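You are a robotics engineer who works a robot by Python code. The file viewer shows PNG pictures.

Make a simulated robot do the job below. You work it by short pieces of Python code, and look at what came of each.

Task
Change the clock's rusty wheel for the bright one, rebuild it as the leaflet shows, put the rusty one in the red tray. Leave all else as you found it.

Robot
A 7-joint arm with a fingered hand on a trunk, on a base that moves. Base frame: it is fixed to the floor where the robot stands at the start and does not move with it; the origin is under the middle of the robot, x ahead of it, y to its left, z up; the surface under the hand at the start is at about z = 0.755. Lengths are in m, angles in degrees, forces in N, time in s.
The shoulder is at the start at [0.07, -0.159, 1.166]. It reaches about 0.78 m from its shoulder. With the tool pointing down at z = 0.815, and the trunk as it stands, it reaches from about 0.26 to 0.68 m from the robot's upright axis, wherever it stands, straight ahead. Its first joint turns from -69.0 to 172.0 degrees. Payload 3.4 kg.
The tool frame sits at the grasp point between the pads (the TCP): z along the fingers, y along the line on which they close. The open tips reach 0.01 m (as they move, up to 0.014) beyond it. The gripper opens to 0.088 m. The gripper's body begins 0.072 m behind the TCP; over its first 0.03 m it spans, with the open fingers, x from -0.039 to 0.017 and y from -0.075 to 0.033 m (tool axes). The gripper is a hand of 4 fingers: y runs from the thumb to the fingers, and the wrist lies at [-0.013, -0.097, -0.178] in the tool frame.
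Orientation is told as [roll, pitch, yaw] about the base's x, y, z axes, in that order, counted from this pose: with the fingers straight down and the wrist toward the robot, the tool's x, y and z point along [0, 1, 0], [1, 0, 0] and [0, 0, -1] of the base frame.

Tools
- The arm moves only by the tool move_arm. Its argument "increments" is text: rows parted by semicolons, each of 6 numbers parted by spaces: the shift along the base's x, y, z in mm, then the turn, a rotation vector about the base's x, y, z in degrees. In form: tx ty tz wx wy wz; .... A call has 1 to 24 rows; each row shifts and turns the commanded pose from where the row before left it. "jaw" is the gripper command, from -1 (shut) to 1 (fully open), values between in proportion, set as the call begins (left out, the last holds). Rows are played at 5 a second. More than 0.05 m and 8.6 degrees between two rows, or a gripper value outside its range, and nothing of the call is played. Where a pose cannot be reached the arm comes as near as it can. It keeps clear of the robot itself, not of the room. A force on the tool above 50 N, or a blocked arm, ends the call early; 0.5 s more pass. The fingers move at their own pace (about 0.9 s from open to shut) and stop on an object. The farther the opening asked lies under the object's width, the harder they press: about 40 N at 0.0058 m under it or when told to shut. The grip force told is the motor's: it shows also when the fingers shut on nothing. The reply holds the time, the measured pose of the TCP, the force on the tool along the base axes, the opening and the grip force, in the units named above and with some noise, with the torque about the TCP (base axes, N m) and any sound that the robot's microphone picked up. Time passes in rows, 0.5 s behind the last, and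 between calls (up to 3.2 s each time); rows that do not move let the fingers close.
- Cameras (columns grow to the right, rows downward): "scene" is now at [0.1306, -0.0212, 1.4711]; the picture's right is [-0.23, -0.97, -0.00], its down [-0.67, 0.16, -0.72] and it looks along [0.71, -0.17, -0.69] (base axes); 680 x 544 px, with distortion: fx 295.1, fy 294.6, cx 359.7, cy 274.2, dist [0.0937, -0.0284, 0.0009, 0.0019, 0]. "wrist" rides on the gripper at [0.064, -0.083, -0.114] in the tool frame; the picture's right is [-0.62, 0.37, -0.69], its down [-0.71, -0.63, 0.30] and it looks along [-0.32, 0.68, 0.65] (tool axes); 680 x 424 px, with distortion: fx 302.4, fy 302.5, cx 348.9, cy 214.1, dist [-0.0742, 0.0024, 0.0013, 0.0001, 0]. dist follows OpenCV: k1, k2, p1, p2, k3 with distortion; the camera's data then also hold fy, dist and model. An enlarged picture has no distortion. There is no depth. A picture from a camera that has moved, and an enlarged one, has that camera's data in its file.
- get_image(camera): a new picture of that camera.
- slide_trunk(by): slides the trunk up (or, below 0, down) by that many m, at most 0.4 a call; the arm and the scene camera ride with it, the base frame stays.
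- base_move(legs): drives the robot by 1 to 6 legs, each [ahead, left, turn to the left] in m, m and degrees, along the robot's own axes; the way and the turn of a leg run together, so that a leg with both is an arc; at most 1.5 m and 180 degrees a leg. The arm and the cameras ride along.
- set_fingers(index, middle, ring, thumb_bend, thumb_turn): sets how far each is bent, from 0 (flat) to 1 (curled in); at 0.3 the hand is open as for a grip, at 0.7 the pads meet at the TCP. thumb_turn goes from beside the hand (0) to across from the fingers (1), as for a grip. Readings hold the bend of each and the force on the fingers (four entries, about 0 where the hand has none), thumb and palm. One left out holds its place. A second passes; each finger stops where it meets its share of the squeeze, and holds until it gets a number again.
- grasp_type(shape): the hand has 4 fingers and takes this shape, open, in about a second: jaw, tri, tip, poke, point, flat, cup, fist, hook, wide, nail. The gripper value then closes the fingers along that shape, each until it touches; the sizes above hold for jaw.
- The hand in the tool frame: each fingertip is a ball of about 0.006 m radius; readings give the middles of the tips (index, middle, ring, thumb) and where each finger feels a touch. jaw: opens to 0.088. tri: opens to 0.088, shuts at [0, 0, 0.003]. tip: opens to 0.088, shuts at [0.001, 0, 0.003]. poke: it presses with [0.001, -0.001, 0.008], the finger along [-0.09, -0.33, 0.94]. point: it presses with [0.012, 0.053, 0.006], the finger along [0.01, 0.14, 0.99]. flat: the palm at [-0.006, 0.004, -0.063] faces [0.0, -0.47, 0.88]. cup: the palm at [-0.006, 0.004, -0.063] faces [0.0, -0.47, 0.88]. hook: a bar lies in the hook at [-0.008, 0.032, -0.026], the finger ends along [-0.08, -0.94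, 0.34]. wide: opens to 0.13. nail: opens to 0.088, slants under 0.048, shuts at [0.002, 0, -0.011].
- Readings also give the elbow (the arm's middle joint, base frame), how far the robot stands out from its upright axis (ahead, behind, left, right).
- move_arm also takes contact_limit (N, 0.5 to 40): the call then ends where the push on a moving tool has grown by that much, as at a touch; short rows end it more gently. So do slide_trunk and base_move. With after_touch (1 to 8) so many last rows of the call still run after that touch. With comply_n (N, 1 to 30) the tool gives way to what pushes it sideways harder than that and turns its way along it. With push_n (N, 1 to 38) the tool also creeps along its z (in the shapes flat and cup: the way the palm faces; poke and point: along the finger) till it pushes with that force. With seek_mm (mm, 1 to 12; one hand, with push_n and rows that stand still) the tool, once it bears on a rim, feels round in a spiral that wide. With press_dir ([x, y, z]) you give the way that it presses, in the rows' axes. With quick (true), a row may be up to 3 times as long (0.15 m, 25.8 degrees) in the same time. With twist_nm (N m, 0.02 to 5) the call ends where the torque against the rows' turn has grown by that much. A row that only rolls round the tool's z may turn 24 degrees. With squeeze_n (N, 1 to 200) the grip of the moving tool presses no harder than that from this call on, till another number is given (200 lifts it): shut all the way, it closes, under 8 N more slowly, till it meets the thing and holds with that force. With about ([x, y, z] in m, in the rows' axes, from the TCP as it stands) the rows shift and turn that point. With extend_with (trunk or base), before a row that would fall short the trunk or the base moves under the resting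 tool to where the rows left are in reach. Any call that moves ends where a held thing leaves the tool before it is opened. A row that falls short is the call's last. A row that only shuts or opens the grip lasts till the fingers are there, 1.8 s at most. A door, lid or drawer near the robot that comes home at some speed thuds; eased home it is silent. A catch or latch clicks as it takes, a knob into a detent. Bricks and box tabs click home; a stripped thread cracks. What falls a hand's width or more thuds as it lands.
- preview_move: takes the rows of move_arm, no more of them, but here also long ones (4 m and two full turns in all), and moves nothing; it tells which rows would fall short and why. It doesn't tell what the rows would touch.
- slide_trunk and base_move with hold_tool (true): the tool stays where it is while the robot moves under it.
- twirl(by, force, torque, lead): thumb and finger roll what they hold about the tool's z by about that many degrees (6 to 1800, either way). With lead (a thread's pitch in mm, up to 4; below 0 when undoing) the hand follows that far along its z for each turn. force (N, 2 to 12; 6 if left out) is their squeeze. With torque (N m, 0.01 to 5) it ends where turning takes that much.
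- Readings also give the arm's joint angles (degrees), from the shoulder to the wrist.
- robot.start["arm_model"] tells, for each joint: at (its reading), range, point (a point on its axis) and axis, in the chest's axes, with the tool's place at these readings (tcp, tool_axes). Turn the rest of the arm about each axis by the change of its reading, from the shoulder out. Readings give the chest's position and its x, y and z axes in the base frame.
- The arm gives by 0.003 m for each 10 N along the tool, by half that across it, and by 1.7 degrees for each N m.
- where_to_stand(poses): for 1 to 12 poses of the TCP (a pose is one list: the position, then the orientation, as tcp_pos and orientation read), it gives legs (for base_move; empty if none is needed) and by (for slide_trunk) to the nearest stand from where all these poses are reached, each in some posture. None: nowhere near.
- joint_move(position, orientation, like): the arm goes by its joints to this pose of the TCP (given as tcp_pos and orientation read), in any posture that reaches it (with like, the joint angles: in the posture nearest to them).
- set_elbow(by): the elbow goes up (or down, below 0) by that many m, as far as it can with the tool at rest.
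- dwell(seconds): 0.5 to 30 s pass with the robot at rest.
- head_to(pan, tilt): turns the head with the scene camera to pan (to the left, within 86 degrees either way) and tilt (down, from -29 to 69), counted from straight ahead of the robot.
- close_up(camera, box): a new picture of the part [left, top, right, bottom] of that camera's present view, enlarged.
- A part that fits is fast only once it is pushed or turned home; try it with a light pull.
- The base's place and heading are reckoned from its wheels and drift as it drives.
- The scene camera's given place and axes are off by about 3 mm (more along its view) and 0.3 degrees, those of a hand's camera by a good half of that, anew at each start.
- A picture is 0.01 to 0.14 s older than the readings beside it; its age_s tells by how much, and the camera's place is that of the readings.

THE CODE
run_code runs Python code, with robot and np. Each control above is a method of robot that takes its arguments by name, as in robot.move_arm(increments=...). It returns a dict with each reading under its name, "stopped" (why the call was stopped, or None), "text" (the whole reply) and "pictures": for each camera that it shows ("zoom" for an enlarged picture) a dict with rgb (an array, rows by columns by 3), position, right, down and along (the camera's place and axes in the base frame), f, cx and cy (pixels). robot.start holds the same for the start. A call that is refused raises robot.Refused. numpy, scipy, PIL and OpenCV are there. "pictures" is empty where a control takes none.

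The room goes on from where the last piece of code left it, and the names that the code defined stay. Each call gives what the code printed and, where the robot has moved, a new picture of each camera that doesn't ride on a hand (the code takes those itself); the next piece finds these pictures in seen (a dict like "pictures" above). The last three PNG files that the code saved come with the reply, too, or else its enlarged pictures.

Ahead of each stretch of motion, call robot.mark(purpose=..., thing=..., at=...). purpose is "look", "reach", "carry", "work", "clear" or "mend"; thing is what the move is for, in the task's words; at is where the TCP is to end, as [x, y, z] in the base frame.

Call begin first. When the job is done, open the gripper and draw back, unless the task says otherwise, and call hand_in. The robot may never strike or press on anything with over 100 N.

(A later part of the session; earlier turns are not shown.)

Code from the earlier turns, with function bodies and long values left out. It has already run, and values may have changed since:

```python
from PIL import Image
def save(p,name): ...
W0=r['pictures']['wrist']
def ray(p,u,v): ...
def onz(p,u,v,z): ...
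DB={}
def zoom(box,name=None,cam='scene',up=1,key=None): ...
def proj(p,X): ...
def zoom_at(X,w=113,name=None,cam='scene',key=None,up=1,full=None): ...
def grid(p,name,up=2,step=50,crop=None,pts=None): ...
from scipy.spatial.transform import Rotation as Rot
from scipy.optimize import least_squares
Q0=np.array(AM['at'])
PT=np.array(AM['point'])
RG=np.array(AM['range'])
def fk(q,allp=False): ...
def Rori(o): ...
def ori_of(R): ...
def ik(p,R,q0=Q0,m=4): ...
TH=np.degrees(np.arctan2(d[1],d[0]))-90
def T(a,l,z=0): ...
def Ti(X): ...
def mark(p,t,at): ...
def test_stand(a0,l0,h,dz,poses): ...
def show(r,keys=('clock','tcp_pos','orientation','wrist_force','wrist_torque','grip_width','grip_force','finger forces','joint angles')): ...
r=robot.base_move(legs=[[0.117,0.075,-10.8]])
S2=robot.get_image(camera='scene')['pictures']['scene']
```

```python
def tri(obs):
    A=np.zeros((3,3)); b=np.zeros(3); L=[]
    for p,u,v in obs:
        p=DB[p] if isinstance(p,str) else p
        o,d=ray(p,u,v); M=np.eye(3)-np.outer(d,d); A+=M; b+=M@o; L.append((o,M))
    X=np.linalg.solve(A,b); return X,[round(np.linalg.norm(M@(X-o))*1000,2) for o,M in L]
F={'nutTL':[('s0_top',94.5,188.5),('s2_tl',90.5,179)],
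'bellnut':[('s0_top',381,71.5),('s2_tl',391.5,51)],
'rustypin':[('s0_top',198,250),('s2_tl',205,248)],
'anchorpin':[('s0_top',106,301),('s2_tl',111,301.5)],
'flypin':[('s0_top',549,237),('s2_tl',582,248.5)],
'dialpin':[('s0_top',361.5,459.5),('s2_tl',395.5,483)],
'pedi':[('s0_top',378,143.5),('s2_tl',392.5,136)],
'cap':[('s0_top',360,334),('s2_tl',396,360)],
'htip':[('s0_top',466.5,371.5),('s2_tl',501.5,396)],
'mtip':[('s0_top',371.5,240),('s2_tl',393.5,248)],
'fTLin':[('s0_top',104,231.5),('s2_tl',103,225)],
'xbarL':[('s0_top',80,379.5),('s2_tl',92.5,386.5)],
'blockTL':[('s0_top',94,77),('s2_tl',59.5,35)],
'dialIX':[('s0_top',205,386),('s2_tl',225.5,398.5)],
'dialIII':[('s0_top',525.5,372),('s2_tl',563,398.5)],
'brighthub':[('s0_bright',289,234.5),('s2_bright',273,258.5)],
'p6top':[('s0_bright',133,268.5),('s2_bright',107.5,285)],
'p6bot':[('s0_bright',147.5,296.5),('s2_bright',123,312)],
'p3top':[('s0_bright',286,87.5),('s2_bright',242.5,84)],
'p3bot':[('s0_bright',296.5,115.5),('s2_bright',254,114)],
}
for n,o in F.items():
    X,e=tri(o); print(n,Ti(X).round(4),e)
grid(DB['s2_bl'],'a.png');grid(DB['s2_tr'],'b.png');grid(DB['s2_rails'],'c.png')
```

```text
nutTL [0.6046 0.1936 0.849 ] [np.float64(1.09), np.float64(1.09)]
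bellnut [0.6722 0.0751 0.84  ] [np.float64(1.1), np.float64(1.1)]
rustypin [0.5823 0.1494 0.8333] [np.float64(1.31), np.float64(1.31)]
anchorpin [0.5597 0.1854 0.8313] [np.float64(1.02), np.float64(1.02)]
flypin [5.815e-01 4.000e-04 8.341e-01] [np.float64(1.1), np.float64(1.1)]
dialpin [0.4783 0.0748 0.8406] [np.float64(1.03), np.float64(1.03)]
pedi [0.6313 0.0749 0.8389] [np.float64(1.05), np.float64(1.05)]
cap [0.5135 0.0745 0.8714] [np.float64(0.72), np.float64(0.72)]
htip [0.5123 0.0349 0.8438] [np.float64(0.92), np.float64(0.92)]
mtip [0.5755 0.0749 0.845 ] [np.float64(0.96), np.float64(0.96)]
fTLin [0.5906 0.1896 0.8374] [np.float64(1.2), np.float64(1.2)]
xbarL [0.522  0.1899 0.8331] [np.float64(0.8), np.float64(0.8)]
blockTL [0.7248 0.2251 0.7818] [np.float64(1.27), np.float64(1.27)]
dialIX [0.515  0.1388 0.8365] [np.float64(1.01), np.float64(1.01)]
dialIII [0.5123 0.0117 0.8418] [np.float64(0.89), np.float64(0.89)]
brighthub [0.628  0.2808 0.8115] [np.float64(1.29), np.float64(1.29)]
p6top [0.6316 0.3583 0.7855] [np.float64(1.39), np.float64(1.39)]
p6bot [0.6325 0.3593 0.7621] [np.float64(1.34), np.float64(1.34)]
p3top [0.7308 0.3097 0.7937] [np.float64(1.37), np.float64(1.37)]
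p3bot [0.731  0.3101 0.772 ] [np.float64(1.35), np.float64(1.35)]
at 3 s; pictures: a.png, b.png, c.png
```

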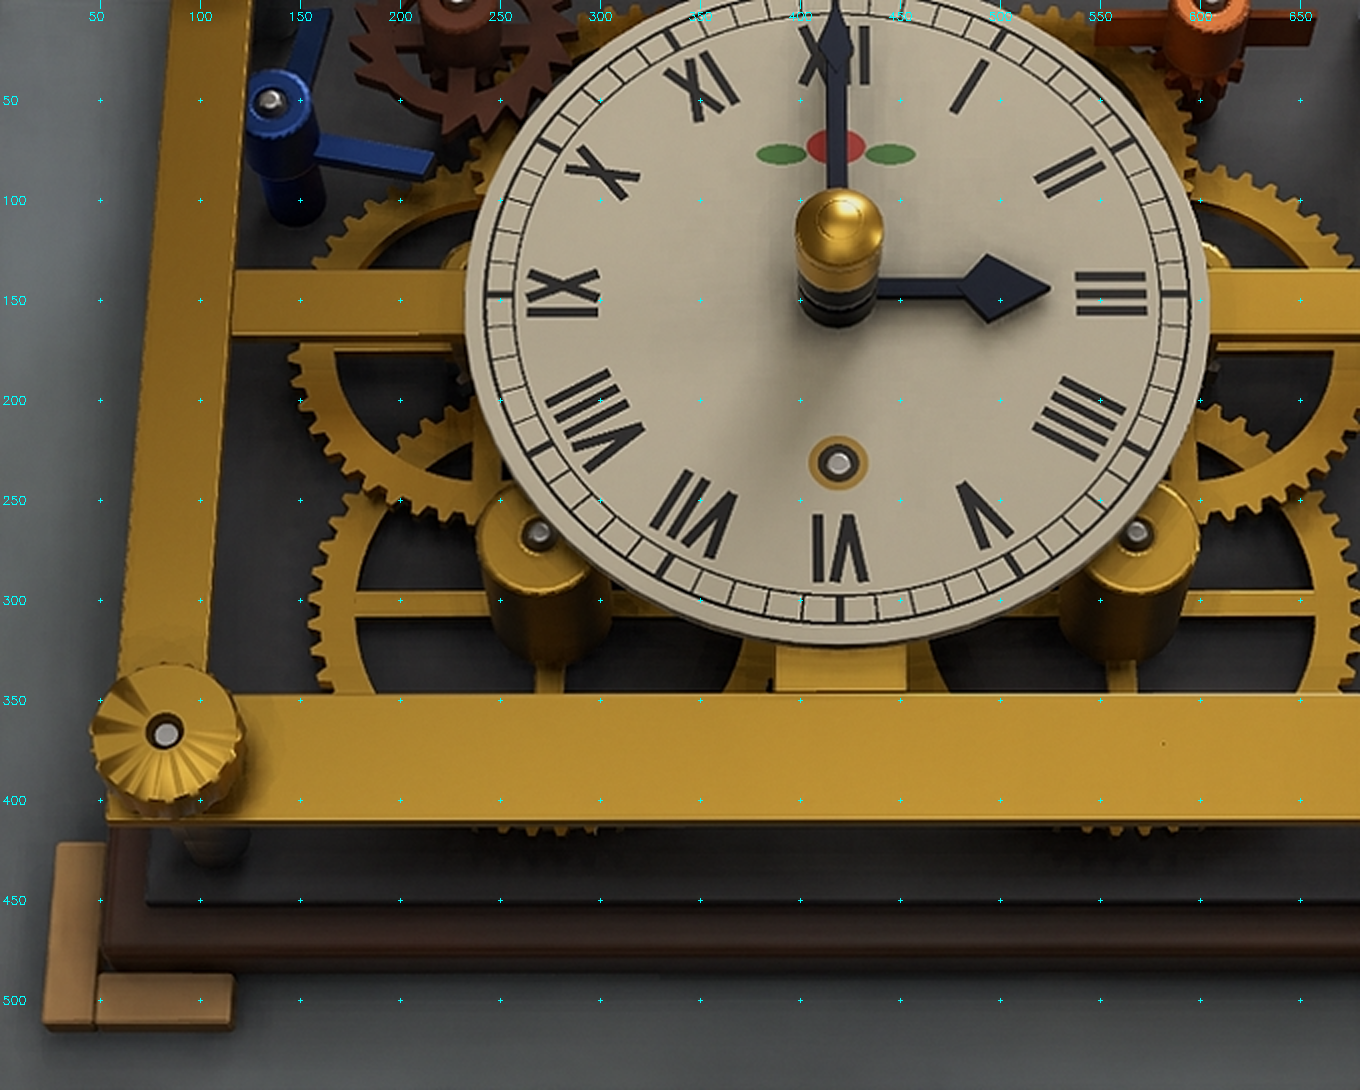

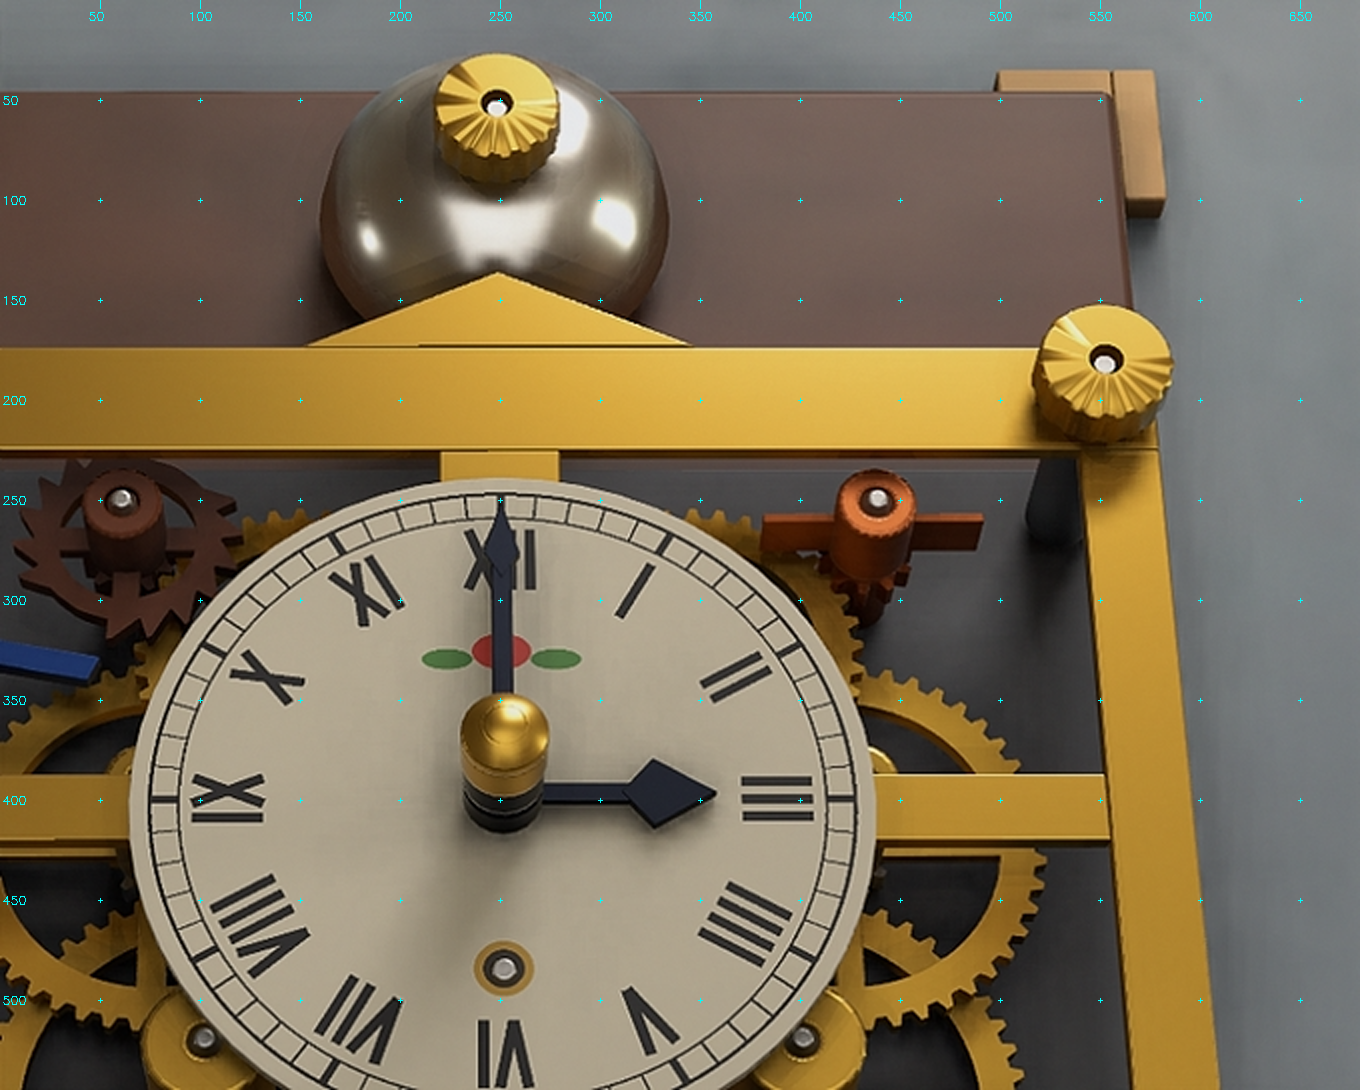

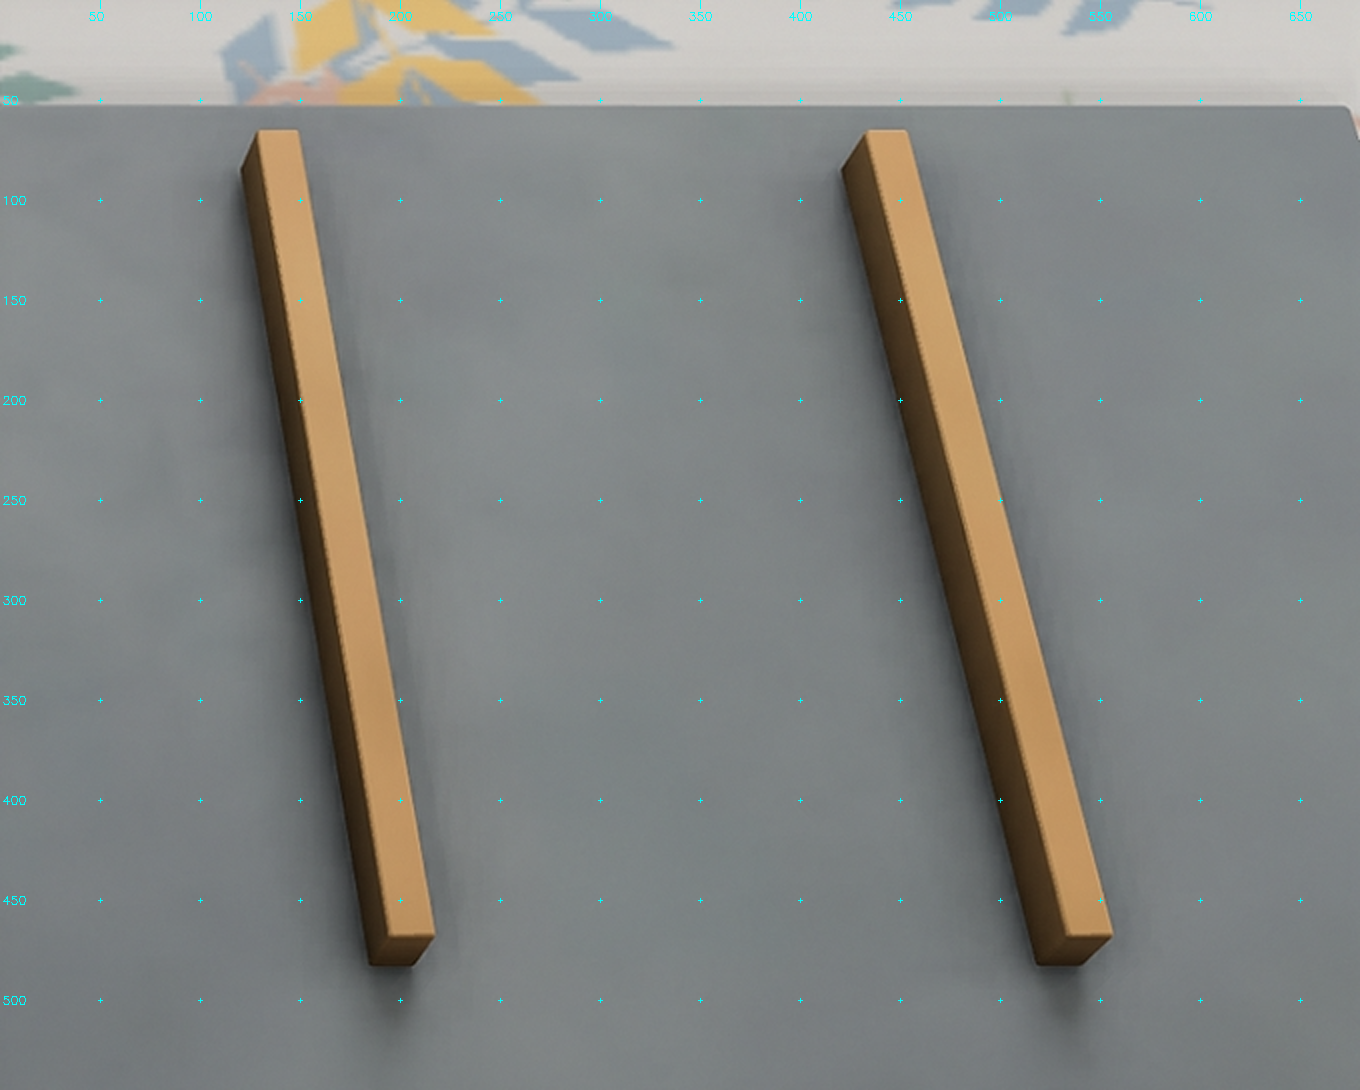

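```python
from scipy.spatial.transform import Slerp
rs=[robot.get_image(camera='wrist') for i in range(4)]
print(rs[0].keys()); print(rs[0]['text'])
for r in rs:
    p=r['pictures']['wrist']; print(p['position'],p['right'],p['along'],r.get('tcp_pos'),r.get('orientation'))
p=DB['s2_tl']
for n,(k,u,v) in dict(TL=('s2_tl',90.5,179),TR=('s2_tr',553,179),BL=('s2_bl',82,365),BR=('s2_br',579.5,365),cap=('s2_tl',396,360)).items():
    print(n,Ti(onz(DB[k],u,v,0.849 if n!='cap' else 0.871)).round(4))
for u,v in [(129,65),(148.5,65),(194,467),(216.5,467),(433,65),(452.5,65),(533,467),(556,467)]: print(Ti(onz(DB['s2_rails'],u,v,0.775)).round(4))
for u,v in [(120.5,85),(184.5,482),(421,85),(518.5,482)]: print(Ti(onz(DB['s2_rails'],u,v,0.755)).round(4))
```

```text
dict_keys(['stopped', 'text', 'taken', 'pictures'])
taken
[ 0.296  -0.3045  1.0584] [ 0.245  -0.6799  0.6912] [ 0.6083 -0.4474 -0.6557] None None
[ 0.296  -0.3045  1.0584] [ 0.245  -0.6799  0.6912] [ 0.6083 -0.4474 -0.6557] None None
[ 0.296  -0.3045  1.0584] [ 0.245  -0.6799  0.6912] [ 0.6083 -0.4474 -0.6557] None None
[ 0.296  -0.3045  1.0584] [ 0.245  -0.6799  0.6912] [ 0.6083 -0.4474 -0.6557] None None
TL [0.6055 0.193  0.849 ]
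TR [ 0.605  -0.0444  0.849 ]
BL [0.4245 0.193  0.849 ]
BR [ 0.4242 -0.0444  0.849 ]
cap [0.5144 0.074  0.871 ]
[ 0.7896 -0.1841  0.775 ]
[ 0.7896 -0.1932  0.775 ]
[ 0.5782 -0.1838  0.775 ]
[ 0.5781 -0.1932  0.775 ]
[ 0.7893 -0.3254  0.775 ]
[ 0.7893 -0.3344  0.775 ]
[ 0.5779 -0.3252  0.775 ]
[ 0.5779 -0.3348  0.775 ]
[ 0.7947 -0.1865  0.755 ]
[ 0.5816 -0.1867  0.755 ]
[ 0.7944 -0.3295  0.755 ]
[ 0.5814 -0.3297  0.755 ]
at 3 s; pictures: none, as the robot has not moved
```

```python
LOG=[]
# camera-in-tool from readings (refined as readings accumulate)
def wcam(): return robot.get_image(camera='wrist')['pictures']['wrist']
def Rcam(p):
    R=np.array([p['right'],p['down'],p['along']]).T; U,_,V=np.linalg.svd(R); return U@V
CT={}
def upd_ct():
    ts=[];Rs=[]
    for (tp,o,cp,Rc) in LOG:
        Rs.append(Rori(o).T@Rc)
    CT['R']=Rot.from_matrix(np.array(Rs)).mean().as_matrix()
    for (tp,o,cp,Rc) in LOG:
        Rt=Rc@CT['R'].T; ts.append(Rt.T@(cp-tp))
    CT['t']=np.mean(ts,0); CT['sd']=np.std(ts,0)
def logr(r,p=None):
    p=p or wcam(); LOG.append((np.array(r['tcp_pos']),np.array(r['orientation']),np.array(p['position']),Rcam(p))); return p
def toolpose(p=None):
    p=p or wcam(); Rt=Rcam(p)@CT['R'].T; return np.array(p['position'])-Rt@CT['t'],Rt
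LOG.append((np.array(robot.start['tcp_pos']),np.array(robot.start['orientation']),np.array(W0['position']),Rcam(W0)))
LOG.append((np.array([0.3673,-0.3839,0.9436]),np.array([0.1,0,-10.9]),np.array(rs[0]['pictures']['wrist']['position']),Rcam(rs[0]['pictures']['wrist'])))
upd_ct(); print(CT)
def RY(yaw,roll=0,pitch=0): return Rori([roll,pitch,TH+yaw])
ST={'p':None,'R':None}
ST['p'],ST['R']=toolpose()
def plan(wps,v=36,w=7.5,acc=14,rad=0.03,p0=None,R0_=None,vend=None):
    # wps: list of (pos,R or None); rounded corners, trapezoid speed (mm per row)
    P=[np.array(ST['p'] if p0 is None else p0)]; Rs=[ST['R'] if R0_ is None else R0_]
    for p,R in wps: P.append(np.array(p,float)); Rs.append(Rs[-1] if R is None else R)
    n=len(P); L=[np.linalg.norm(P[i+1]-P[i]) for i in range(n-1)]
    sl=Slerp(np.arange(n),Rot.from_matrix(np.array(Rs)))
    lin=lambda t:(lambda i:P[i]+(P[i+1]-P[i])*(t-i))(min(int(t),n-2))
    ts=np.linspace(0,n-1,200*(n-1)+1); X=np.array([lin(t) for t in ts])
    for i in range(1,n-1):
        if L[i-1]<1e-6 or L[i]<1e-6: continue
        d=min(rad,0.45*L[i-1],0.45*L[i]); t0=i-d/L[i-1]; t1=i+d/L[i]; A=lin(t0); B=lin(t1)
        m=(ts>=t0)&(ts<=t1); s=np.where(ts[m]<i,0.5*(ts[m]-t0)/(i-t0),0.5+0.5*(ts[m]-i)/(t1-i))[:,None]
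        X[m]=(1-s)**2*A+2*s*(1-s)*P[i]+s**2*B
    RR=sl(ts); da=np.degrees((RR[1:]*RR[:-1].inv()).magnitude()); dl=np.linalg.norm(np.diff(X,axis=0),axis=1)*1000
    ds=np.maximum(dl,da*v/w)+1e-9; s=np.r_[0,np.cumsum(ds)]; S=s[-1]
    N=1
    while True:
        k=np.arange(N); prof=np.minimum(np.minimum((k+0.6)*acc,(N-k-0.4)*acc),v)
        if prof.sum()>=S: break
        N+=1
    sk=np.r_[0,np.cumsum(prof*S/prof.sum())]; tk=np.clip(np.interp(sk,s,ts),0,n-1); tk[-1]=n-1
    Xk=np.array([np.interp(tk,ts,X[:,j]) for j in range(3)]).T; Rk=sl(tk)
    rows=np.c_[np.diff(Xk,axis=0)*1000,np.degrees((Rk[1:]*Rk[:-1].inv()).as_rotvec())]
    return rows,P[-1],Rs[-1]
def txt(rows): return '; '.join(' '.join(f'{x:.3f}' for x in r) for r in rows)
def go(wps,jaw=None,still=0,quiet=False,v=36,w=7.5,acc=14,rad=0.03,pre=0,**kw):
    rows,pe,Re=plan(wps,v,w,acc,rad)
    rows=np.vstack([np.zeros((pre,6)),rows,np.zeros((still,6))])
    assert len(rows)<=24,len(rows)
    if jaw is not None: kw['jaw']=jaw
    r=robot.move_arm(increments=txt(rows),**kw)
    return after(r,pe,Re,quiet)
def after(r,pe,Re,quiet=False):
    p=wcam(); tp,Rt=toolpose(p); ST['last']=r; ST['w']=p
    if r['stopped'] is None and np.linalg.norm(tp-r['tcp_pos'])<0.002 and len(LOG)<60: logr(r,p)
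    if r['stopped'] is None and pe is not None: ST['p'],ST['R']=pe,Re
    else: ST['p'],ST['R']=tp,Rt
    if not quiet:
        print('table pose',(Ti(tp)*1000).round(1),'err',None if pe is None else ((Ti(tp)-Ti(pe))*1000).round(1),'rot err',None if Re is None else np.degrees(Rot.from_matrix(Rt@Re.T).as_rotvec()).round(2))
        show(r,('clock','wrist_force','wrist_torque','grip_width','grip_force','finger forces','joint angles'))
    return r
def prev(wps,**k):
    rows,pe,Re=plan(wps,**k); r=robot.preview_move(increments=txt(rows)); print(len(rows),r['text'])
def J(wd): return wd/0.088*2-1
NUT=dict(TL=(0.6055,0.193),TR=(0.605,-0.0444),BL=(0.4245,0.193),BR=(0.4242,-0.0444))
prev([(T(*NUT['BR'],0.895),RY(60))])
prev([(T(*NUT['BR'],0.895),RY(60)),(T(*NUT['BR'],0.85),None),(T(*NUT['BR'],0.895),None),(T(0.44,0.365,0.89),None),(T(0.44,0.365,0.77),None)],v=48,acc=48)
```

```text
{'R': array([[-0.62088672, -0.71347895, -0.32472677],
       [ 0.36858513, -0.63130845,  0.68234496],
       [-0.69184151,  0.30396947,  0.65494876]]), 't': array([ 0.06501637, -0.08430918, -0.11377276]), 'sd': array([0.00045652, 0.0008004 , 0.00092457])}
11 every row is in reach
fingertips at the last pose, as now bent (base frame): [[0.437, -0.081, 0.893], [0.448, -0.089, 0.892], [0.459, -0.098, 0.895], [0.376, -0.159, 0.894]]
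21 would fall short: row 15 (row 15: the arm would meet the robot's body; short by 0.019 m and 0.0 degrees; another posture of the arm reaches the last pose; with extend_with the robot looks for a place from which the rows are in reach)
fingertips at the last pose, as now bent (base frame): [[0.529, 0.318, 0.768], [0.54, 0.309, 0.767], [0.551, 0.3, 0.77], [0.468, 0.24, 0.769]]
at 3 s; pictures: scene
```

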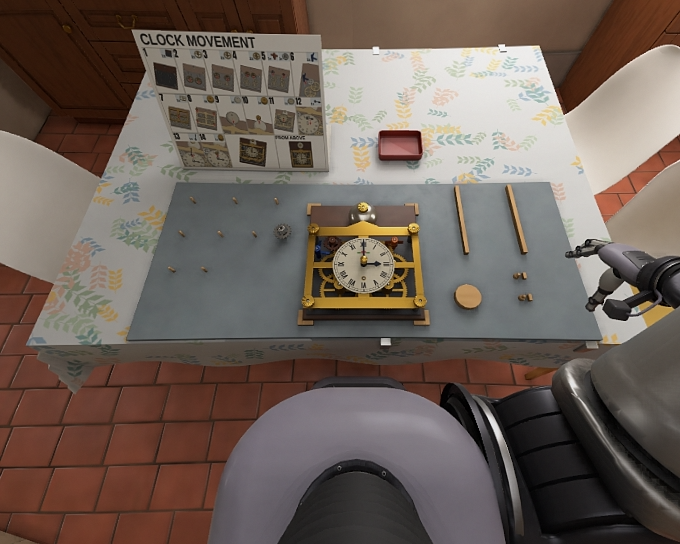

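```python
def prevl(wps):
    p,R=ST['p'],ST['R']; rows=[]
    for q,Rn in wps:
        Rn=R if Rn is None else Rn
        rows.append(np.r_[(q-p)*1000,np.degrees(Rot.from_matrix(Rn@R.T).as_rotvec())]); p,R=q,Rn
    t=robot.preview_move(increments=txt(rows))['text'].split('\n')[0]; return t
for yaw in (30,45,60,80):
    print(yaw,'BL',prevl([(T(*NUT['BR'],0.895),RY(yaw)),(T(*NUT['BL'],0.895),None),(T(*NUT['BL'],0.85),None)]))
    for a,l in [(0.44,0.30),(0.51,0.30),(0.51,0.365),(0.56,0.30)]:
        print(yaw,(a,l),prevl([(T(*NUT['BR'],0.895),RY(yaw)),(T(0.51,0.07,0.9),None),(T(a,l,0.89),None),(T(a,l,0.77),None)]))
    print(yaw,'bright',prevl([(T(*NUT['BR'],0.895),RY(yaw)),(T(0.582,0.149,0.9),None),(T(0.635,0.285,0.89),None),(T(0.635,0.285,0.80),None),(T(0.635,0.285,0.85),None),(T(0.635,0.362,0.85),None),(T(0.635,0.362,0.8),None)]))
    print(yaw,'rail',prevl([(T(*NUT['BR'],0.895),RY(yaw)),(T(0.514,0.074,0.9),None),(T(0.688,-0.262,0.9),None),(T(0.688,-0.262,0.78),None)]))
```

```text
30 BL would fall short: row 1, 2, 3 (row 1: joint 4 at its end (1 is at the shoulder); short by 0.158 m and 17.0 degrees; another posture of the arm reaches the last pose; with extend_with the robot looks for a place from which the rows are in reach)
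30 (0.44, 0.3) would fall short: row 1, 2, 3, 4 (row 1: joint 4 at its end (1 is at the shoulder); short by 0.158 m and 17.0 degrees; another posture of the arm reaches the last pose; with extend_with the robot looks for a place from which the rows are in reach)
30 (0.51, 0.3) would fall short: row 1, 2, 3, 4 (row 1: joint 4 at its end (1 is at the shoulder); short by 0.158 m and 17.0 degrees; another posture of the arm reaches the last pose; with extend_with the robot looks for a place from which the rows are in reach)
30 (0.51, 0.365) would fall short: row 1, 2, 3, 4 (row 1: joint 4 at its end (1 is at the shoulder); short by 0.158 m and 17.0 degrees; the last pose is in reach with the trunk moved by -0.05 m; with extend_with the robot looks for a place from which the rows are in reach)
30 (0.56, 0.3) would fall short: row 1, 2, 3, 4 (row 1: joint 4 at its end (1 is at the shoulder); short by 0.158 m and 17.0 degrees; another posture of the arm reaches the last pose; with extend_with the robot looks for a place from which the rows are in reach)
30 bright would fall short: row 1, 2, 3, 7 (row 1: joint 4 at its end (1 is at the shoulder); short by 0.158 m and 17.0 degrees; the last pose is in reach with the trunk moved by -0.05 m; with extend_with the robot looks for a place from which the rows are in reach)
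30 rail would fall short: row 1, 2 (row 1: joint 4 at its end (1 is at the shoulder); short by 0.158 m and 17.0 degrees; another posture of the arm reaches the last pose; with extend_with the robot looks for a place from which the rows are in reach)
45 BL would fall short: row 1, 2, 3 (row 1: joint 4 at its end (1 is at the shoulder); short by 0.133 m and 22.0 degrees; another posture of the arm reaches the last pose; with extend_with the robot looks for a place from which the rows are in reach)
45 (0.44, 0.3) would fall short: row 1, 2, 3 (row 1: joint 4 at its end (1 is at the shoulder); short by 0.133 m and 22.0 degrees; another posture of the arm reaches the last pose; with extend_with the robot looks for a place from which the rows are in reach)
45 (0.51, 0.3) would fall short: row 1, 2, 3 (row 1: joint 4 at its end (1 is at the shoulder); short by 0.133 m and 22.0 degrees; another posture of the arm reaches the last pose; with extend_with the robot looks for a place from which the rows are in reach)
45 (0.51, 0.365) would fall short: row 1, 2, 3 (row 1: joint 4 at its end (1 is at the shoulder); short by 0.133 m and 22.0 degrees; another posture of the arm reaches the last pose; with extend_with the robot looks for a place from which the rows are in reach)
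45 (0.56, 0.3) would fall short: row 1, 2, 3 (row 1: joint 4 at its end (1 is at the shoulder); short by 0.133 m and 22.0 degrees; another posture of the arm reaches the last pose; with extend_with the robot looks for a place from which the rows are in reach)
45 bright would fall short: row 1, 2, 4, 7 (row 1: joint 4 at its end (1 is at the shoulder); short by 0.133 m and 22.0 degrees; the last pose is in reach with the trunk moved by -0.05 m; with extend_with the robot looks for a place from which the rows are in reach)
45 rail would fall short: row 1, 2 (row 1: joint 4 at its end (1 is at the shoulder); short by 0.133 m and 22.0 degrees; another posture of the arm reaches the last pose; with extend_with the robot looks for a place from which the rows are in reach)
60 BL would fall short: row 2 (row 2: joint 4 at its end (1 is at the shoulder); short by 0.214 m and 0.0 degrees; another posture of the arm reaches the last pose; with extend_with the robot looks for a place from which the rows are in reach)
60 (0.44, 0.3) would fall short: row 3 (row 3: the arm would meet the robot's body; short by 0.132 m and 0.0 degrees; another posture of the arm reaches the last pose; with extend_with the robot looks for a place from which the rows are in reach)
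60 (0.51, 0.3) would fall short: row 3 (row 3: the arm would meet the robot's body; short by 0.088 m and 0.0 degrees; another posture of the arm reaches the last pose; with extend_with the robot looks for a place from which the rows are in reach)
60 (0.51, 0.365) would fall short: row 3 (row 3: the arm would meet the robot's body; short by 0.158 m and 0.0 degrees; another posture of the arm reaches the last pose; with extend_with the robot looks for a place from which the rows are in reach)
60 (0.56, 0.3) would fall short: row 4 (row 4: the arm would meet the robot's body; short by 0.12 m and 0.0 degrees; another posture of the arm reaches the last pose; with extend_with the robot looks for a place from which the rows are in reach)
60 bright would fall short: row 7 (row 7: the arm would meet the robot's body; short by 0.038 m and 0.0 degrees; the last pose is in reach with the trunk moved by -0.05 m; with extend_with the robot looks for a place from which the rows are in reach)
60 rail would fall short: row 4 (row 4: the arm is stretched; short by 0.02 m and 0.0 degrees; the last pose is in reach with the trunk moved by -0.05 m; with extend_with the robot looks for a place from which the rows are in reach)
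80 BL every row is in reach
80 (0.44, 0.3) would fall short: row 3 (row 3: the arm would meet the robot's body; short by 0.042 m and 0.0 degrees; another posture of the arm reaches the last pose; with extend_with the robot looks for a place from which the rows are in reach)
80 (0.51, 0.3) would fall short: row 3 (row 3: the arm would meet the robot's body; short by 0.032 m and 0.0 degrees; another posture of the arm reaches the last pose; with extend_with the robot looks for a place from which the rows are in reach)
80 (0.51, 0.365) would fall short: row 3, 4 (row 3: the arm would meet the robot's body; short by 0.097 m and 0.0 degrees; another posture of the arm reaches the last pose; with extend_with the robot looks for a place from which the rows are in reach)
80 (0.56, 0.3) would fall short: row 3 (row 3: the arm would meet the robot's body; short by 0.048 m and 0.0 degrees; another posture of the arm reaches the last pose; with extend_with the robot looks for a place from which the rows are in reach)
80 bright would fall short: row 3, 6, 7 (row 3: the arm would meet the robot's body; short by 0.036 m and 0.0 degrees; the last pose is in reach with the trunk moved by -0.15 m; with extend_with the robot looks for a place from which the rows are in reach)
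80 rail would fall short: row 3, 4 (row 3: the arm is stretched; short by 0.011 m and 0.0 degrees; no clear posture reaches the last pose from here; it does with the base 0.071 m ahead and -0.071 to the left; it does with the tool turned by [-27.0, -12.0, 0.0] degrees about the base axes; with extend_with the robot looks for a place from which the rows are in reach)
at 3 s; pictures: scene
```

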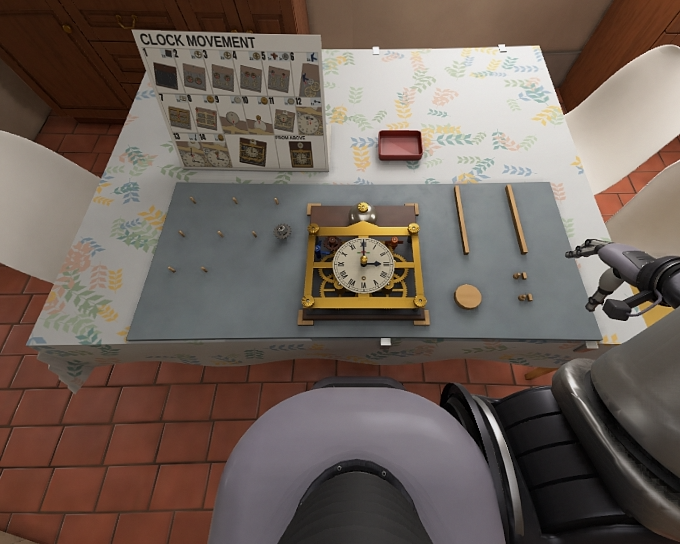

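```python
r0=robot.base_move  # (not called)
CH=np.array([0.1241,0.0618,1.166]); CR=np.array([[0.9821,-0.1886,-0.0008],[0.1886,0.9821,0.001],[0.0006,-0.0011,1.0]]).T
def ikz(pw,Rw,ez,q0,dz=0):
    p=CR.T@(pw-CH-[0,0,dz]); R=CR.T@Rw
    def f(q):
        pp,RR,P=fk(q,True)
        return np.r_[(pp-p)*1000,np.degrees(Rot.from_matrix(RR@R.T).as_rotvec())*3,(P[3][2]-ez)*30,(q-q0)*0.001]
    s=least_squares(f,np.clip(q0,RG[:,0]+2.1,RG[:,1]-2.1),bounds=(RG[:,0]+2,RG[:,1]-2),max_nfev=200)
    P=fk(s.x,True)[2]
    return s.x,np.linalg.norm(s.fun[:6]),P[3]
PS=dict(BR=(.424,-.044,.895),BRlow=(.424,-.044,.85),BL=(.424,.193,.85),TL=(.605,.193,.85),TR=(.605,-.044,.85),ctr=(.514,.074,.87),ctrup=(.514,.074,.91),parkL=(.46,.30,.77),bright=(.635,.285,.8),p6=(.635,.362,.8),rail=(.688,-.262,.8),parkR=(.45,-.25,.77))
for yaw in (60,80):
  for ez in (0.12,0.03):
    print('yaw',yaw,'ez',ez)
    for n,X in PS.items():
        q,e,E=ikz(T(*X),RY(yaw),ez,np.array([90,30,-60,110,-100,80,0.]))
        print('  ',n,round(e,1),q.round(0),E.round(2))
```

```text
yaw 60 ez 0.12
   BR 3.9 [132. -21. -24. 142. -70.  68.  10.] [ 0.29 -0.07  0.16]
   BRlow 0.0 [122. -18. -21. 139. -62.  67.   2.] [ 0.31 -0.08  0.12]
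   BL 0.0 [120.  -5.  37. 127.   8.  32. -51.] [ 0.32 -0.11  0.12]
   TL 0.0 [120. -21.  12.  89. -82.  20.  52.] [ 0.31 -0.05  0.11]
   TR 0.0 [121.   2.  -9.  99. -95.  40.  38.] [ 0.32 -0.17  0.12]
   ctr 0.0 [133. -21.   1. 123. -61.  43.  23.] [ 0.28 -0.06  0.16]
   ctrup 0.1 [142. -21.   2. 126. -68.  42.  32.] [ 0.25 -0.06  0.19]
   parkL 0.1 [100. -21.  37.  94.  22.  25. -64.] [ 0.32 -0.04  0.02]
   bright 0.2 [ 96. -21.  25.  57.   6. -11. -48.] [ 0.33 -0.05  0.  ]
   p6 5.7 [  67.  -21.   86.   31. -101.  -36.   -7.] [ 0.3  -0.03 -0.1 ]
   rail 2.9 [  78.   30.    6.   17. -140.   68.   72.] [ 0.3  -0.29 -0.08]
   parkR 0.1 [ 118.   45.  -20.   99. -120.   41.   15.] [ 0.25 -0.36  0.06]
yaw 60 ez 0.03
   BR 3.9 [131. -21. -24. 142. -70.  68.  10.] [ 0.29 -0.07  0.16]
   BRlow 0.1 [120. -21. -23. 139. -61.  71.   4.] [ 0.31 -0.07  0.11]
   BL 0.0 [100.  16.  52. 127.  29.  42. -96.] [ 0.34 -0.21  0.03]
   TL 0.1 [ 112.   -2.   31.   89. -162.    1.  110.] [ 0.34 -0.13  0.08]
   TR 0.1 [112. -21. -31.  99. -75.  64.  40.] [ 0.33 -0.07  0.08]
   ctr 0.1 [133. -21.   1. 123. -61.  43.  23.] [ 0.28 -0.06  0.16]
   ctrup 0.1 [142. -21.   2. 126. -68.  42.  32.] [ 0.25 -0.06  0.19]
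   parkL 0.0 [100. -21.  37.  94.  22.  25. -64.] [ 0.32 -0.04  0.02]
   bright 0.0 [ 96. -21.  25.  57.   6. -11. -48.] [ 0.33 -0.05  0.  ]
   p6 5.6 [  66.  -21.   87.   31. -102.  -36.   -8.] [ 0.3  -0.03 -0.1 ]
   rail 2.7 [  77.   29.    2.   15. -135.   69.   72.] [ 0.3  -0.29 -0.08]
   parkR 0.0 [102.  20. -36.  99. -90.  68.   6.] [ 0.33 -0.27  0.03]
yaw 80 ez 0.12
   BR 0.0 [131. -21. -25. 136. -85.  69.   4.] [ 0.29 -0.07  0.15]
   BRlow 0.0 [122. -17. -23. 132. -79.  66.  -2.] [ 0.31 -0.08  0.12]
   BL 0.0 [120.  -3.  34. 123. -17.  17. -46.] [ 0.32 -0.13  0.12]
   TL 0.0 [ 116.  -20.    9.   80. -109.   33.   61.] [ 0.32 -0.06  0.09]
   TR 0.0 [ 118.    8.   -4.   89. -122.   45.   42.] [ 0.33 -0.2   0.11]
   ctr 0.0 [131. -21.  -3. 115. -83.  49.  26.] [ 0.29 -0.06  0.15]
   ctrup 0.1 [139. -21.  -2. 118. -88.  50.  32.] [ 0.26 -0.06  0.18]
   parkL 0.1 [101. -21.  33.  89. -14.   9. -44.] [ 0.32 -0.04  0.03]
   bright 0.4 [  90.  -21.   24.   43. -162.   30.  103.] [ 0.33 -0.05 -0.02]
   p6 17.7 [ 67. -21.  88.  27. -81. -40. -44.] [ 0.3  -0.03 -0.1 ]
   rail 22.4 [  75.   25.  -34.   12. -103.   80.   57.] [ 0.3  -0.29 -0.09]
   parkR 0.1 [ 114.   43.  -17.   92. -139.   48.   17.] [ 0.26 -0.35  0.06]
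yaw 80 ez 0.03
   BR 0.2 [131. -21. -25. 136. -85.  69.   4.] [ 0.29 -0.07  0.15]
   BRlow 0.1 [120. -21. -25. 132. -77.  70.  -1.] [ 0.31 -0.07  0.11]
   BL 0.0 [ 100.   19.   52.  123.   44.   26. -129.] [ 0.34 -0.23  0.03]
   TL 0.0 [ 109.   -1.   31.   80. -162.   19.   92.] [ 0.34 -0.14  0.07]
   TR 0.0 [107. -21. -37.  89. -85.  74.  35.] [ 0.33 -0.07  0.06]
   ctr 0.1 [131. -21.  -3. 115. -83.  49.  26.] [ 0.29 -0.06  0.15]
   ctrup 0.1 [139. -21.  -2. 118. -88.  50.  32.] [ 0.26 -0.06  0.18]
   parkL 0.0 [101. -21.  33.  89. -14.   9. -44.] [ 0.33 -0.04  0.03]
   bright 0.3 [  90.  -21.   24.   43. -162.   30.  103.] [ 0.33 -0.05 -0.03]
   p6 17.7 [ 67. -21.  89.  27. -81. -40. -44.] [ 0.3  -0.03 -0.1 ]
   rail 22.4 [ 75.  24. -38.  12. -99.  80.  57.] [ 0.3  -0.29 -0.09]
   parkR 0.0 [ 102.   21.  -33.   92. -107.   67.    2.] [ 0.32 -0.27  0.03]
at 3 s; pictures: none, as the robot has not moved
```

```python
SH=PT[1].copy()
def swivel(q):
    p,R,P=fk(q,True); n=P[5]-SH; n/=np.linalg.norm(n)
    up=np.array([0,0,1.])-n*n[2]; up/=np.linalg.norm(up); rt=np.cross(n,up)
    e=P[3]-SH; return np.degrees(np.arctan2(e@rt,e@up))
def iks(pw,Rw,sw,q0s,dz=0):
    p=CR.T@(pw-CH-[0,0,dz]); R=CR.T@Rw; best=None
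    def f(q):
        pp,RR=fk(q)
        return np.r_[(pp-p)*1000,np.degrees(Rot.from_matrix(RR@R.T).as_rotvec())*3,(swivel(q)-sw)*0.3]
    for q0 in q0s:
        s=least_squares(f,np.clip(q0,RG[:,0]+1.1,RG[:,1]-1.1),bounds=(RG[:,0]+1,RG[:,1]-1),max_nfev=40)
        if best is None or s.cost<best.cost-1e-3: best=s
        if best.cost<1e-3: break
    return best.x,np.linalg.norm(best.fun[:6]),fk(best.x,True)[2][3]
print('now',swivel(Q0))
G=[np.array([100,40,40,110,-150,50,60.]),np.array([100,40,40,110,30,-50,-110.]),np.array([100,20,40,110,30,50,-110.])]
for yaw in (60,):
  for sw in (20,45,70):
    print('yaw',yaw,'sw',sw)
    for n,X in PS.items():
        q,e,E=iks(T(*X),RY(yaw),sw,G)
        print('  ',n,round(e,1),q.round(0),E.round(2))
```

```text
now -14.106444326267063
yaw 60 sw 20
   BR 0.8 [146.  29.  -9. 143. -71.  20. -14.] [ 0.23 -0.3   0.19]
   BRlow 0.0 [133.  32.  -5. 139. -59.  24. -30.] [ 0.26 -0.31  0.14]
   BL 0.0 [127. -15.  33. 127.  -4.  32. -31.] [ 0.3  -0.07  0.14]
   TL 0.0 [ 115.   -8.   25.   89.   84.   -7. -129.] [ 0.33 -0.11  0.09]
   TR 0.0 [ 121.   23.    8.   99. -125.   21.   51.] [ 0.31 -0.26  0.11]
   ctr 0.0 [129.   9.  17. 123. -48.  17. -11.] [ 0.3  -0.19  0.15]
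   ctrup 0.0 [137.  11.  17. 126. -58.  13.   1.] [ 0.28 -0.2   0.18]
   parkL 0.6 [101. -22.  36.  94.  20.  24. -61.] [ 0.32 -0.04  0.03]
   bright 0.1 [ 97. -22.  23.  57.  14. -11. -54.] [ 0.33 -0.04  0.  ]
   p6 10.2 [ 79. -22.  54.  37. -66. -24.  -5.] [ 0.31 -0.03 -0.07]
   rail 2.5 [  73.   32.   38.   12.    9.  -69. -103.] [ 0.3  -0.29 -0.09]
   parkR 0.0 [ 125.   60.  -14.   99. -148.   31.   33.] [ 0.19 -0.4   0.05]
yaw 60 sw 45
   BR 0.8 [ 150.   53.   -4.  143.   37.    6. -134.] [ 0.18 -0.38  0.13]
   BRlow 0.0 [ 134.   55.    2.  139.    3.   10. -105.] [ 0.2  -0.39  0.09]
   BL 0.0 [ 113.    4.   42.  127. -162.  -35.  109.] [ 0.34 -0.16  0.09]
   TL 0.0 [105.   7.  42.  89. -89. -11.  26.] [ 0.35 -0.17  0.05]
   TR 0.0 [114.  41.  28.  99. -20. -15. -69.] [ 0.28 -0.33  0.07]
   ctr 0.0 [ 119.   30.   31.  123. -151.  -12.   77.] [ 0.3  -0.28  0.1 ]
   ctrup 0.0 [ 127.   31.   32.  126. -127.  -11.   57.] [ 0.28 -0.29  0.13]
   parkL 0.0 [  97.  -17.   40.   94. -154.  -27.  106.] [ 0.33 -0.06  0.01]
   bright 0.0 [ 91. -13.  42.  57. -52. -15.  -8.] [ 0.34 -0.08 -0.02]
   p6 8.2 [ 76. -22.  59.  34. -72. -27.  -6.] [ 0.31 -0.03 -0.07]
   rail 2.5 [  72.   34.   60.   12.  -12.  -69. -101.] [ 0.3  -0.29 -0.09]
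   parkR 0.0 [ 135.   79.   -7.   99.  -19.  -28. -110.] [ 0.12 -0.43  0.02]
yaw 60 sw 70
   BR 0.8 [ 151.   77.    1.  143. -106.  -27.   -0.] [ 0.12 -0.43  0.04]
   BRlow 0.0 [ 122.   79.   21.  139. -120.  -25.    6.] [ 0.14 -0.43  0.01]
   BL 0.0 [  96.   19.   55.  127. -149.  -44.   78.] [ 0.34 -0.23  0.01]
   TL 0.0 [  91.   18.   63.   89. -103.  -28.   21.] [ 0.34 -0.22 -0.01]
   TR 0.0 [ 94.  55.  59.  99. -70. -28. -33.] [ 0.25 -0.37 -0.  ]
   ctr 0.0 [ 100.   46.   55.  123. -121.  -28.   32.] [ 0.28 -0.34  0.02]
   ctrup 0.0 [ 107.   48.   55.  126. -111.  -31.   27.] [ 0.27 -0.35  0.04]
   parkL 0.0 [  83.   -5.   54.   94. -146.  -36.   77.] [ 0.34 -0.11 -0.05]
   bright 0.0 [ 81.  -5.  62.  57. -85. -26.   4.] [ 0.34 -0.11 -0.06]
   p6 6.1 [ 73. -22.  68.  32. -81. -30.  -7.] [ 0.3  -0.03 -0.08]
   rail 2.5 [ 69.  35.  86.  12. -38. -70. -99.] [ 0.3  -0.29 -0.09]
   parkR 0.0 [137.  99.   7.  99. -57. -40. -83.] [ 0.06 -0.43 -0.05]
at 3 s; pictures: none, as the robot has not moved
```

```python
qn=np.array([150.7,18.2,-54.5,130.2,-80.1,43.1,34.7])
G=[np.array([120,60,30,130,-110,-27,10.])]+G
for yaw in (75,):
  for sw in (60,75):
    print('yaw',yaw,'sw',sw)
    for n,X in dict(PS,BRh=(.424,-.044,.91),BLh=(.424,.193,.9),pk1=(.44,.32,.77),pk2=(.52,.32,.77),pk3=(.44,.385,.77),pk4=(.52,.385,.77)).items():
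        q,e,E=iks(T(*X),RY(yaw),sw,G)
        print('  ',n,round(e,1),q.round(0),E.round(2))
q1,e,E=iks(T(.424,-.044,.905),RY(75),65,G); print(q1,e)
for s in np.linspace(0,1,11):
    p,R=fk(qn+(q1-qn)*s); print((Ti(CH+CR@p)).round(3),ori_of(CR@R).round(0))
```

```text
yaw 75 sw 60
   BR 0.0 [146.  67.   5. 138. -73. -21. -38.] [ 0.16 -0.41  0.08]
   BRlow 0.0 [128.  68.  15. 134. -85. -18. -33.] [ 0.17 -0.41  0.05]
   BL 0.0 [ 103.   16.   49.  124. -146.  -27.   68.] [ 0.34 -0.21  0.04]
   TL 0.0 [ 96.  14.  55.  83. -61. -22. -25.] [ 0.35 -0.2   0.01]
   TR 0.0 [101.  48.  48.  92. -39. -33. -69.] [ 0.27 -0.35  0.02]
   ctr 0.0 [108.  41.  45. 117. -86. -18.  -8.] [ 0.29 -0.32  0.05]
   ctrup 0.0 [115.  42.  45. 120. -77. -21. -13.] [ 0.28 -0.33  0.08]
   parkL 0.0 [  89.   -7.   49.   91. -138.  -20.   64.] [ 0.34 -0.1  -0.02]
   bright 0.0 [ 83. -10.  54.  47. -42. -28. -43.] [ 0.34 -0.09 -0.05]
   p6 14.3 [ 73. -22.  67.  28. -59. -33. -39.] [ 0.3  -0.03 -0.08]
   rail 17.7 [  70.   34.   79.   12.  -34.  -75. -110.] [ 0.3  -0.29 -0.09]
   parkR 0.0 [  73.   86.   65.   93.  -43.  -45. -103.] [ 0.11 -0.43 -0.02]
   BRh 0.0 [152.  66.   2. 139. -69. -23. -40.] [ 0.15 -0.41  0.09]
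   BLh 0.0 [ 110.   20.   54.  129. -131.  -28.   59.] [ 0.33 -0.23  0.08]
   pk1 0.0 [  89.  -11.   49.   90. -140.  -22.   69.] [ 0.34 -0.08 -0.03]
   pk2 0.0 [  85.  -10.   50.   73. -100.  -16.   23.] [ 0.34 -0.09 -0.04]
   pk3 0.2 [  84.  -22.   51.   75. -122.  -22.   53.] [ 0.32 -0.03 -0.04]
   pk4 0.4 [ 79. -22.  52.  55. -82. -20.   4.] [ 0.31 -0.03 -0.06]
yaw 75 sw 75
   BR 0.0 [136.  81.  20. 138. -84. -35. -33.] [ 0.13 -0.43  0.02]
   BRlow 0.0 [101.  81.  46. 134. -92. -31. -32.] [ 0.14 -0.43 -0.01]
   BL 0.0 [  91.   24.   60.  124. -136.  -35.   48.] [ 0.34 -0.25 -0.01]
   TL 0.0 [ 87.  18.  69.  83. -79. -31. -18.] [ 0.34 -0.22 -0.02]
   TR 0.0 [ 86.  54.  70.  92. -59. -41. -58.] [ 0.25 -0.37 -0.02]
   ctr 0.0 [ 94.  48.  63. 117. -94. -30.  -8.] [ 0.28 -0.35  0.  ]
   ctrup 0.0 [100.  50.  63. 120. -88. -34.  -9.] [ 0.27 -0.35  0.02]
   parkL 0.0 [  80.   -1.   59.   91. -132.  -28.   45.] [ 0.34 -0.13 -0.06]
   bright 0.0 [ 77.  -7.  67.  47. -62. -32. -35.] [ 0.34 -0.1  -0.07]
   p6 13.6 [ 71. -22.  73.  27. -67. -35. -38.] [ 0.3  -0.03 -0.09]
   rail 17.7 [  69.   34.   92.   12.  -47.  -76. -109.] [ 0.3  -0.29 -0.09]
   parkR 0.4 [ -2.  84. 146.  93. -52. -49. -98.] [ 0.09 -0.43 -0.04]
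   BRh 0.0 [146.  80.  13. 139. -81. -36. -33.] [ 0.12 -0.43  0.03]
   BLh 0.0 [  97.   27.   65.  129. -125.  -38.   44.] [ 0.33 -0.26  0.02]
   pk1 0.0 [  80.   -5.   58.   90. -135.  -30.   51.] [ 0.34 -0.11 -0.06]
   pk2 0.0 [  78.   -5.   61.   73. -106.  -24.   17.] [ 0.34 -0.11 -0.07]
   pk3 0.0 [  77.  -18.   58.   75. -124.  -28.   43.] [ 0.32 -0.05 -0.07]
   pk4 0.0 [ 75. -19.  60.  55. -92. -25.   5.] [ 0.31 -0.04 -0.08]
[149.34049241  71.16245389   5.21964241 138.81136028 -75.40076661
 -26.69239537 -36.14279412] 1.5990636603637947e-13
[ 0.432 -0.305  0.945] [ -0.  -0. -11.]
[ 0.427 -0.278  0.913] [ 1.  4. -5.]
[ 0.422 -0.247  0.888] [2. 7. 1.]
[ 0.417 -0.214  0.87 ] [4. 9. 8.]
[ 0.415 -0.182  0.859] [ 6. 10. 16.]
[ 0.413 -0.15   0.854] [ 7. 10. 24.]
[ 0.413 -0.121  0.856] [ 8.  8. 32.]
[ 0.414 -0.095  0.863] [ 8.  6. 41.]
[ 0.416 -0.073  0.874] [ 6.  4. 49.]
[ 0.42  -0.056  0.888] [ 4.  2. 57.]
[ 0.424 -0.044  0.905] [-0.  0. 64.]
at 3 s; pictures: none, as the robot has not moved
```

```python
tgt=T(.44,-.085,.935)
q1,e,E=iks(tgt,RY(70),62,G); print(q1.round(1),e)
zs=[]
for s in np.linspace(0,1,11):
    p,R=fk(qn+(q1-qn)*s); zs.append(Ti(CH+CR@p).round(3))
print(np.array(zs))
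assert e<0.1 and min(z[2] for z in zs)>0.872
mark('reach','near right frame nut',T(*NUT['BR'],0.85))
r=robot.grasp_type(shape='tri'); print(r['fingertips'],r['bend'],r['grip_width'])
r=robot.joint_move(position=[float(x) for x in tgt],orientation=[0,0,float(TH+70)],like=[float(x) for x in q1])
after(r,tgt,RY(70)); print(r['elbow'],r['chest position'])
DB['w1']=ST['w']
Image.fromarray(ST['w']['rgb']).resize((1360,848),Image.LANCZOS).save('a.png')
```

```text
[169.   61.3 -13.  135.9 -45.6 -24.3 -59.2] 1.0175681662336133
[[ 0.432 -0.305  0.945]
 [ 0.433 -0.296  0.927]
 [ 0.435 -0.282  0.911]
 [ 0.436 -0.264  0.899]
 [ 0.438 -0.243  0.89 ]
 [ 0.439 -0.219  0.886]
 [ 0.441 -0.193  0.886]
 [ 0.442 -0.165  0.892]
 [ 0.443 -0.138  0.902]
 [ 0.442 -0.111  0.916]
 [ 0.441 -0.085  0.935]]
Traceback (most recent call last):
  File "code19", line 7, in <module>
    assert e<0.1 and min(z[2] for z in zs)>0.872
           ^^^^^^^^^^^^^^^^^^^^^^^^^^^^^^^^^^^^^
AssertionError
at 3 s; pictures: none, as the robot has not moved
```

```python
tgt=T(.58,-.07,.925)
q1,e,E=iks(tgt,RY(70),62,G); print(q1.round(1),e)
zs=[]
for s in np.linspace(0,1,11):
    p,R=fk(qn+(q1-qn)*s); zs.append(Ti(CH+CR@p).round(3))
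print(np.array(zs))
assert e<0.1 and min(z[2] for z in zs)>0.872
mark('reach','far right frame nut',T(*NUT['TR'],0.85))
r=robot.grasp_type(shape='tri'); print(r['fingertips'],r['bend'],r['grip_width'])
r=robot.joint_move(position=[float(x) for x in tgt],orientation=[0,0,float(TH+70)],like=[float(x) for x in q1])
after(r,tgt,RY(70)); print(r['elbow'],r['chest position'])
DB['w1']=ST['w']
Image.fromarray(ST['w']['rgb']).resize((1360,848),Image.LANCZOS).save('a.png')
```

```text
[121.2  57.6  38.2 104.6 -44.5 -35.4 -56.9] 1.3297807653818716e-13
[[ 0.432 -0.305  0.945]
 [ 0.451 -0.288  0.912]
 [ 0.469 -0.265  0.885]
 [ 0.486 -0.237  0.863]
 [ 0.502 -0.208  0.849]
 [ 0.517 -0.177  0.843]
 [ 0.531 -0.147  0.844]
 [ 0.545 -0.12   0.854]
 [ 0.558 -0.097  0.871]
 [ 0.57  -0.08   0.895]
 [ 0.58  -0.07   0.925]]
Traceback (most recent call last):
  File "code20", line 7, in <module>
    assert e<0.1 and min(z[2] for z in zs)>0.872
           ^^^^^^^^^^^^^^^^^^^^^^^^^^^^^^^^^^^^^
AssertionError
at 3 s; pictures: none, as the robot has not moved
```

```python
tgt=T(.575,-.085,.94)
q1,e,E=iks(tgt,RY(65),58,G); print(q1.round(1),e)
zs=[]
for s in np.linspace(0,1,11):
    p,R=fk(qn+(q1-qn)*s); zs.append(Ti(CH+CR@p).round(3))
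print(np.array(zs))
assert e<0.1 and min(z[2] for z in zs)>0.85
mark('reach','far right frame nut',T(*NUT['TR'],0.85))
r=robot.grasp_type(shape='tri'); print(r['fingertips'],r['bend'],r['grip_width'])
r=robot.joint_move(position=[float(x) for x in tgt],orientation=[0,0,float(TH+65)],like=[float(x) for x in q1])
after(r,tgt,RY(65)); print(r['elbow'],r['chest position'])
DB['w1']=ST['w']
Image.fromarray(ST['w']['rgb']).resize((1360,848),Image.LANCZOS).save('a.png')
```

```text
[131.8  57.3  27.6 107.8 -40.5 -32.3 -55.6] 3.5098221514252207e-13
[[ 0.432 -0.305  0.945]
 [ 0.45  -0.292  0.917]
 [ 0.468 -0.274  0.894]
 [ 0.485 -0.251  0.876]
 [ 0.501 -0.226  0.865]
 [ 0.516 -0.199  0.859]
 [ 0.53  -0.172  0.862]
 [ 0.544 -0.145  0.871]
 [ 0.555 -0.121  0.887]
 [ 0.566 -0.101  0.91 ]
 [ 0.575 -0.085  0.94 ]]
[[0.0067, 0.049, 0.0023], [-0.0066, 0.0498, 0.0033], [-0.0214, -0.0051, -0.0419], [-0.0001, -0.0503, 0.0009]] [0.31, 0.3, 0.92, 0.3, 0.97] 0.0863
table pose [575.6 -84.  940. ] err [0.6 1.  0. ] rot err [ 0.09 -0.15 -0.1 ]
clock: 7.4 | wrist_force: [0.7, 1.5, 0.0] | wrist_torque: [0.03, -0.03, 0.02] | grip_width: 0.0863 | grip_force: 0.0 | finger forces: [0.0, 0.0, 0.0, 0.1, 0.0, 0.0] | joint angles: [131.5, 57.1, 27.8, 108.2, -41.2, -31.7, -54.7] | stopped: None
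[0.2569, -0.3598, 1.2568] [0.1244, 0.0605, 1.1677]
at 7 s; pictures: scene, a.png
```

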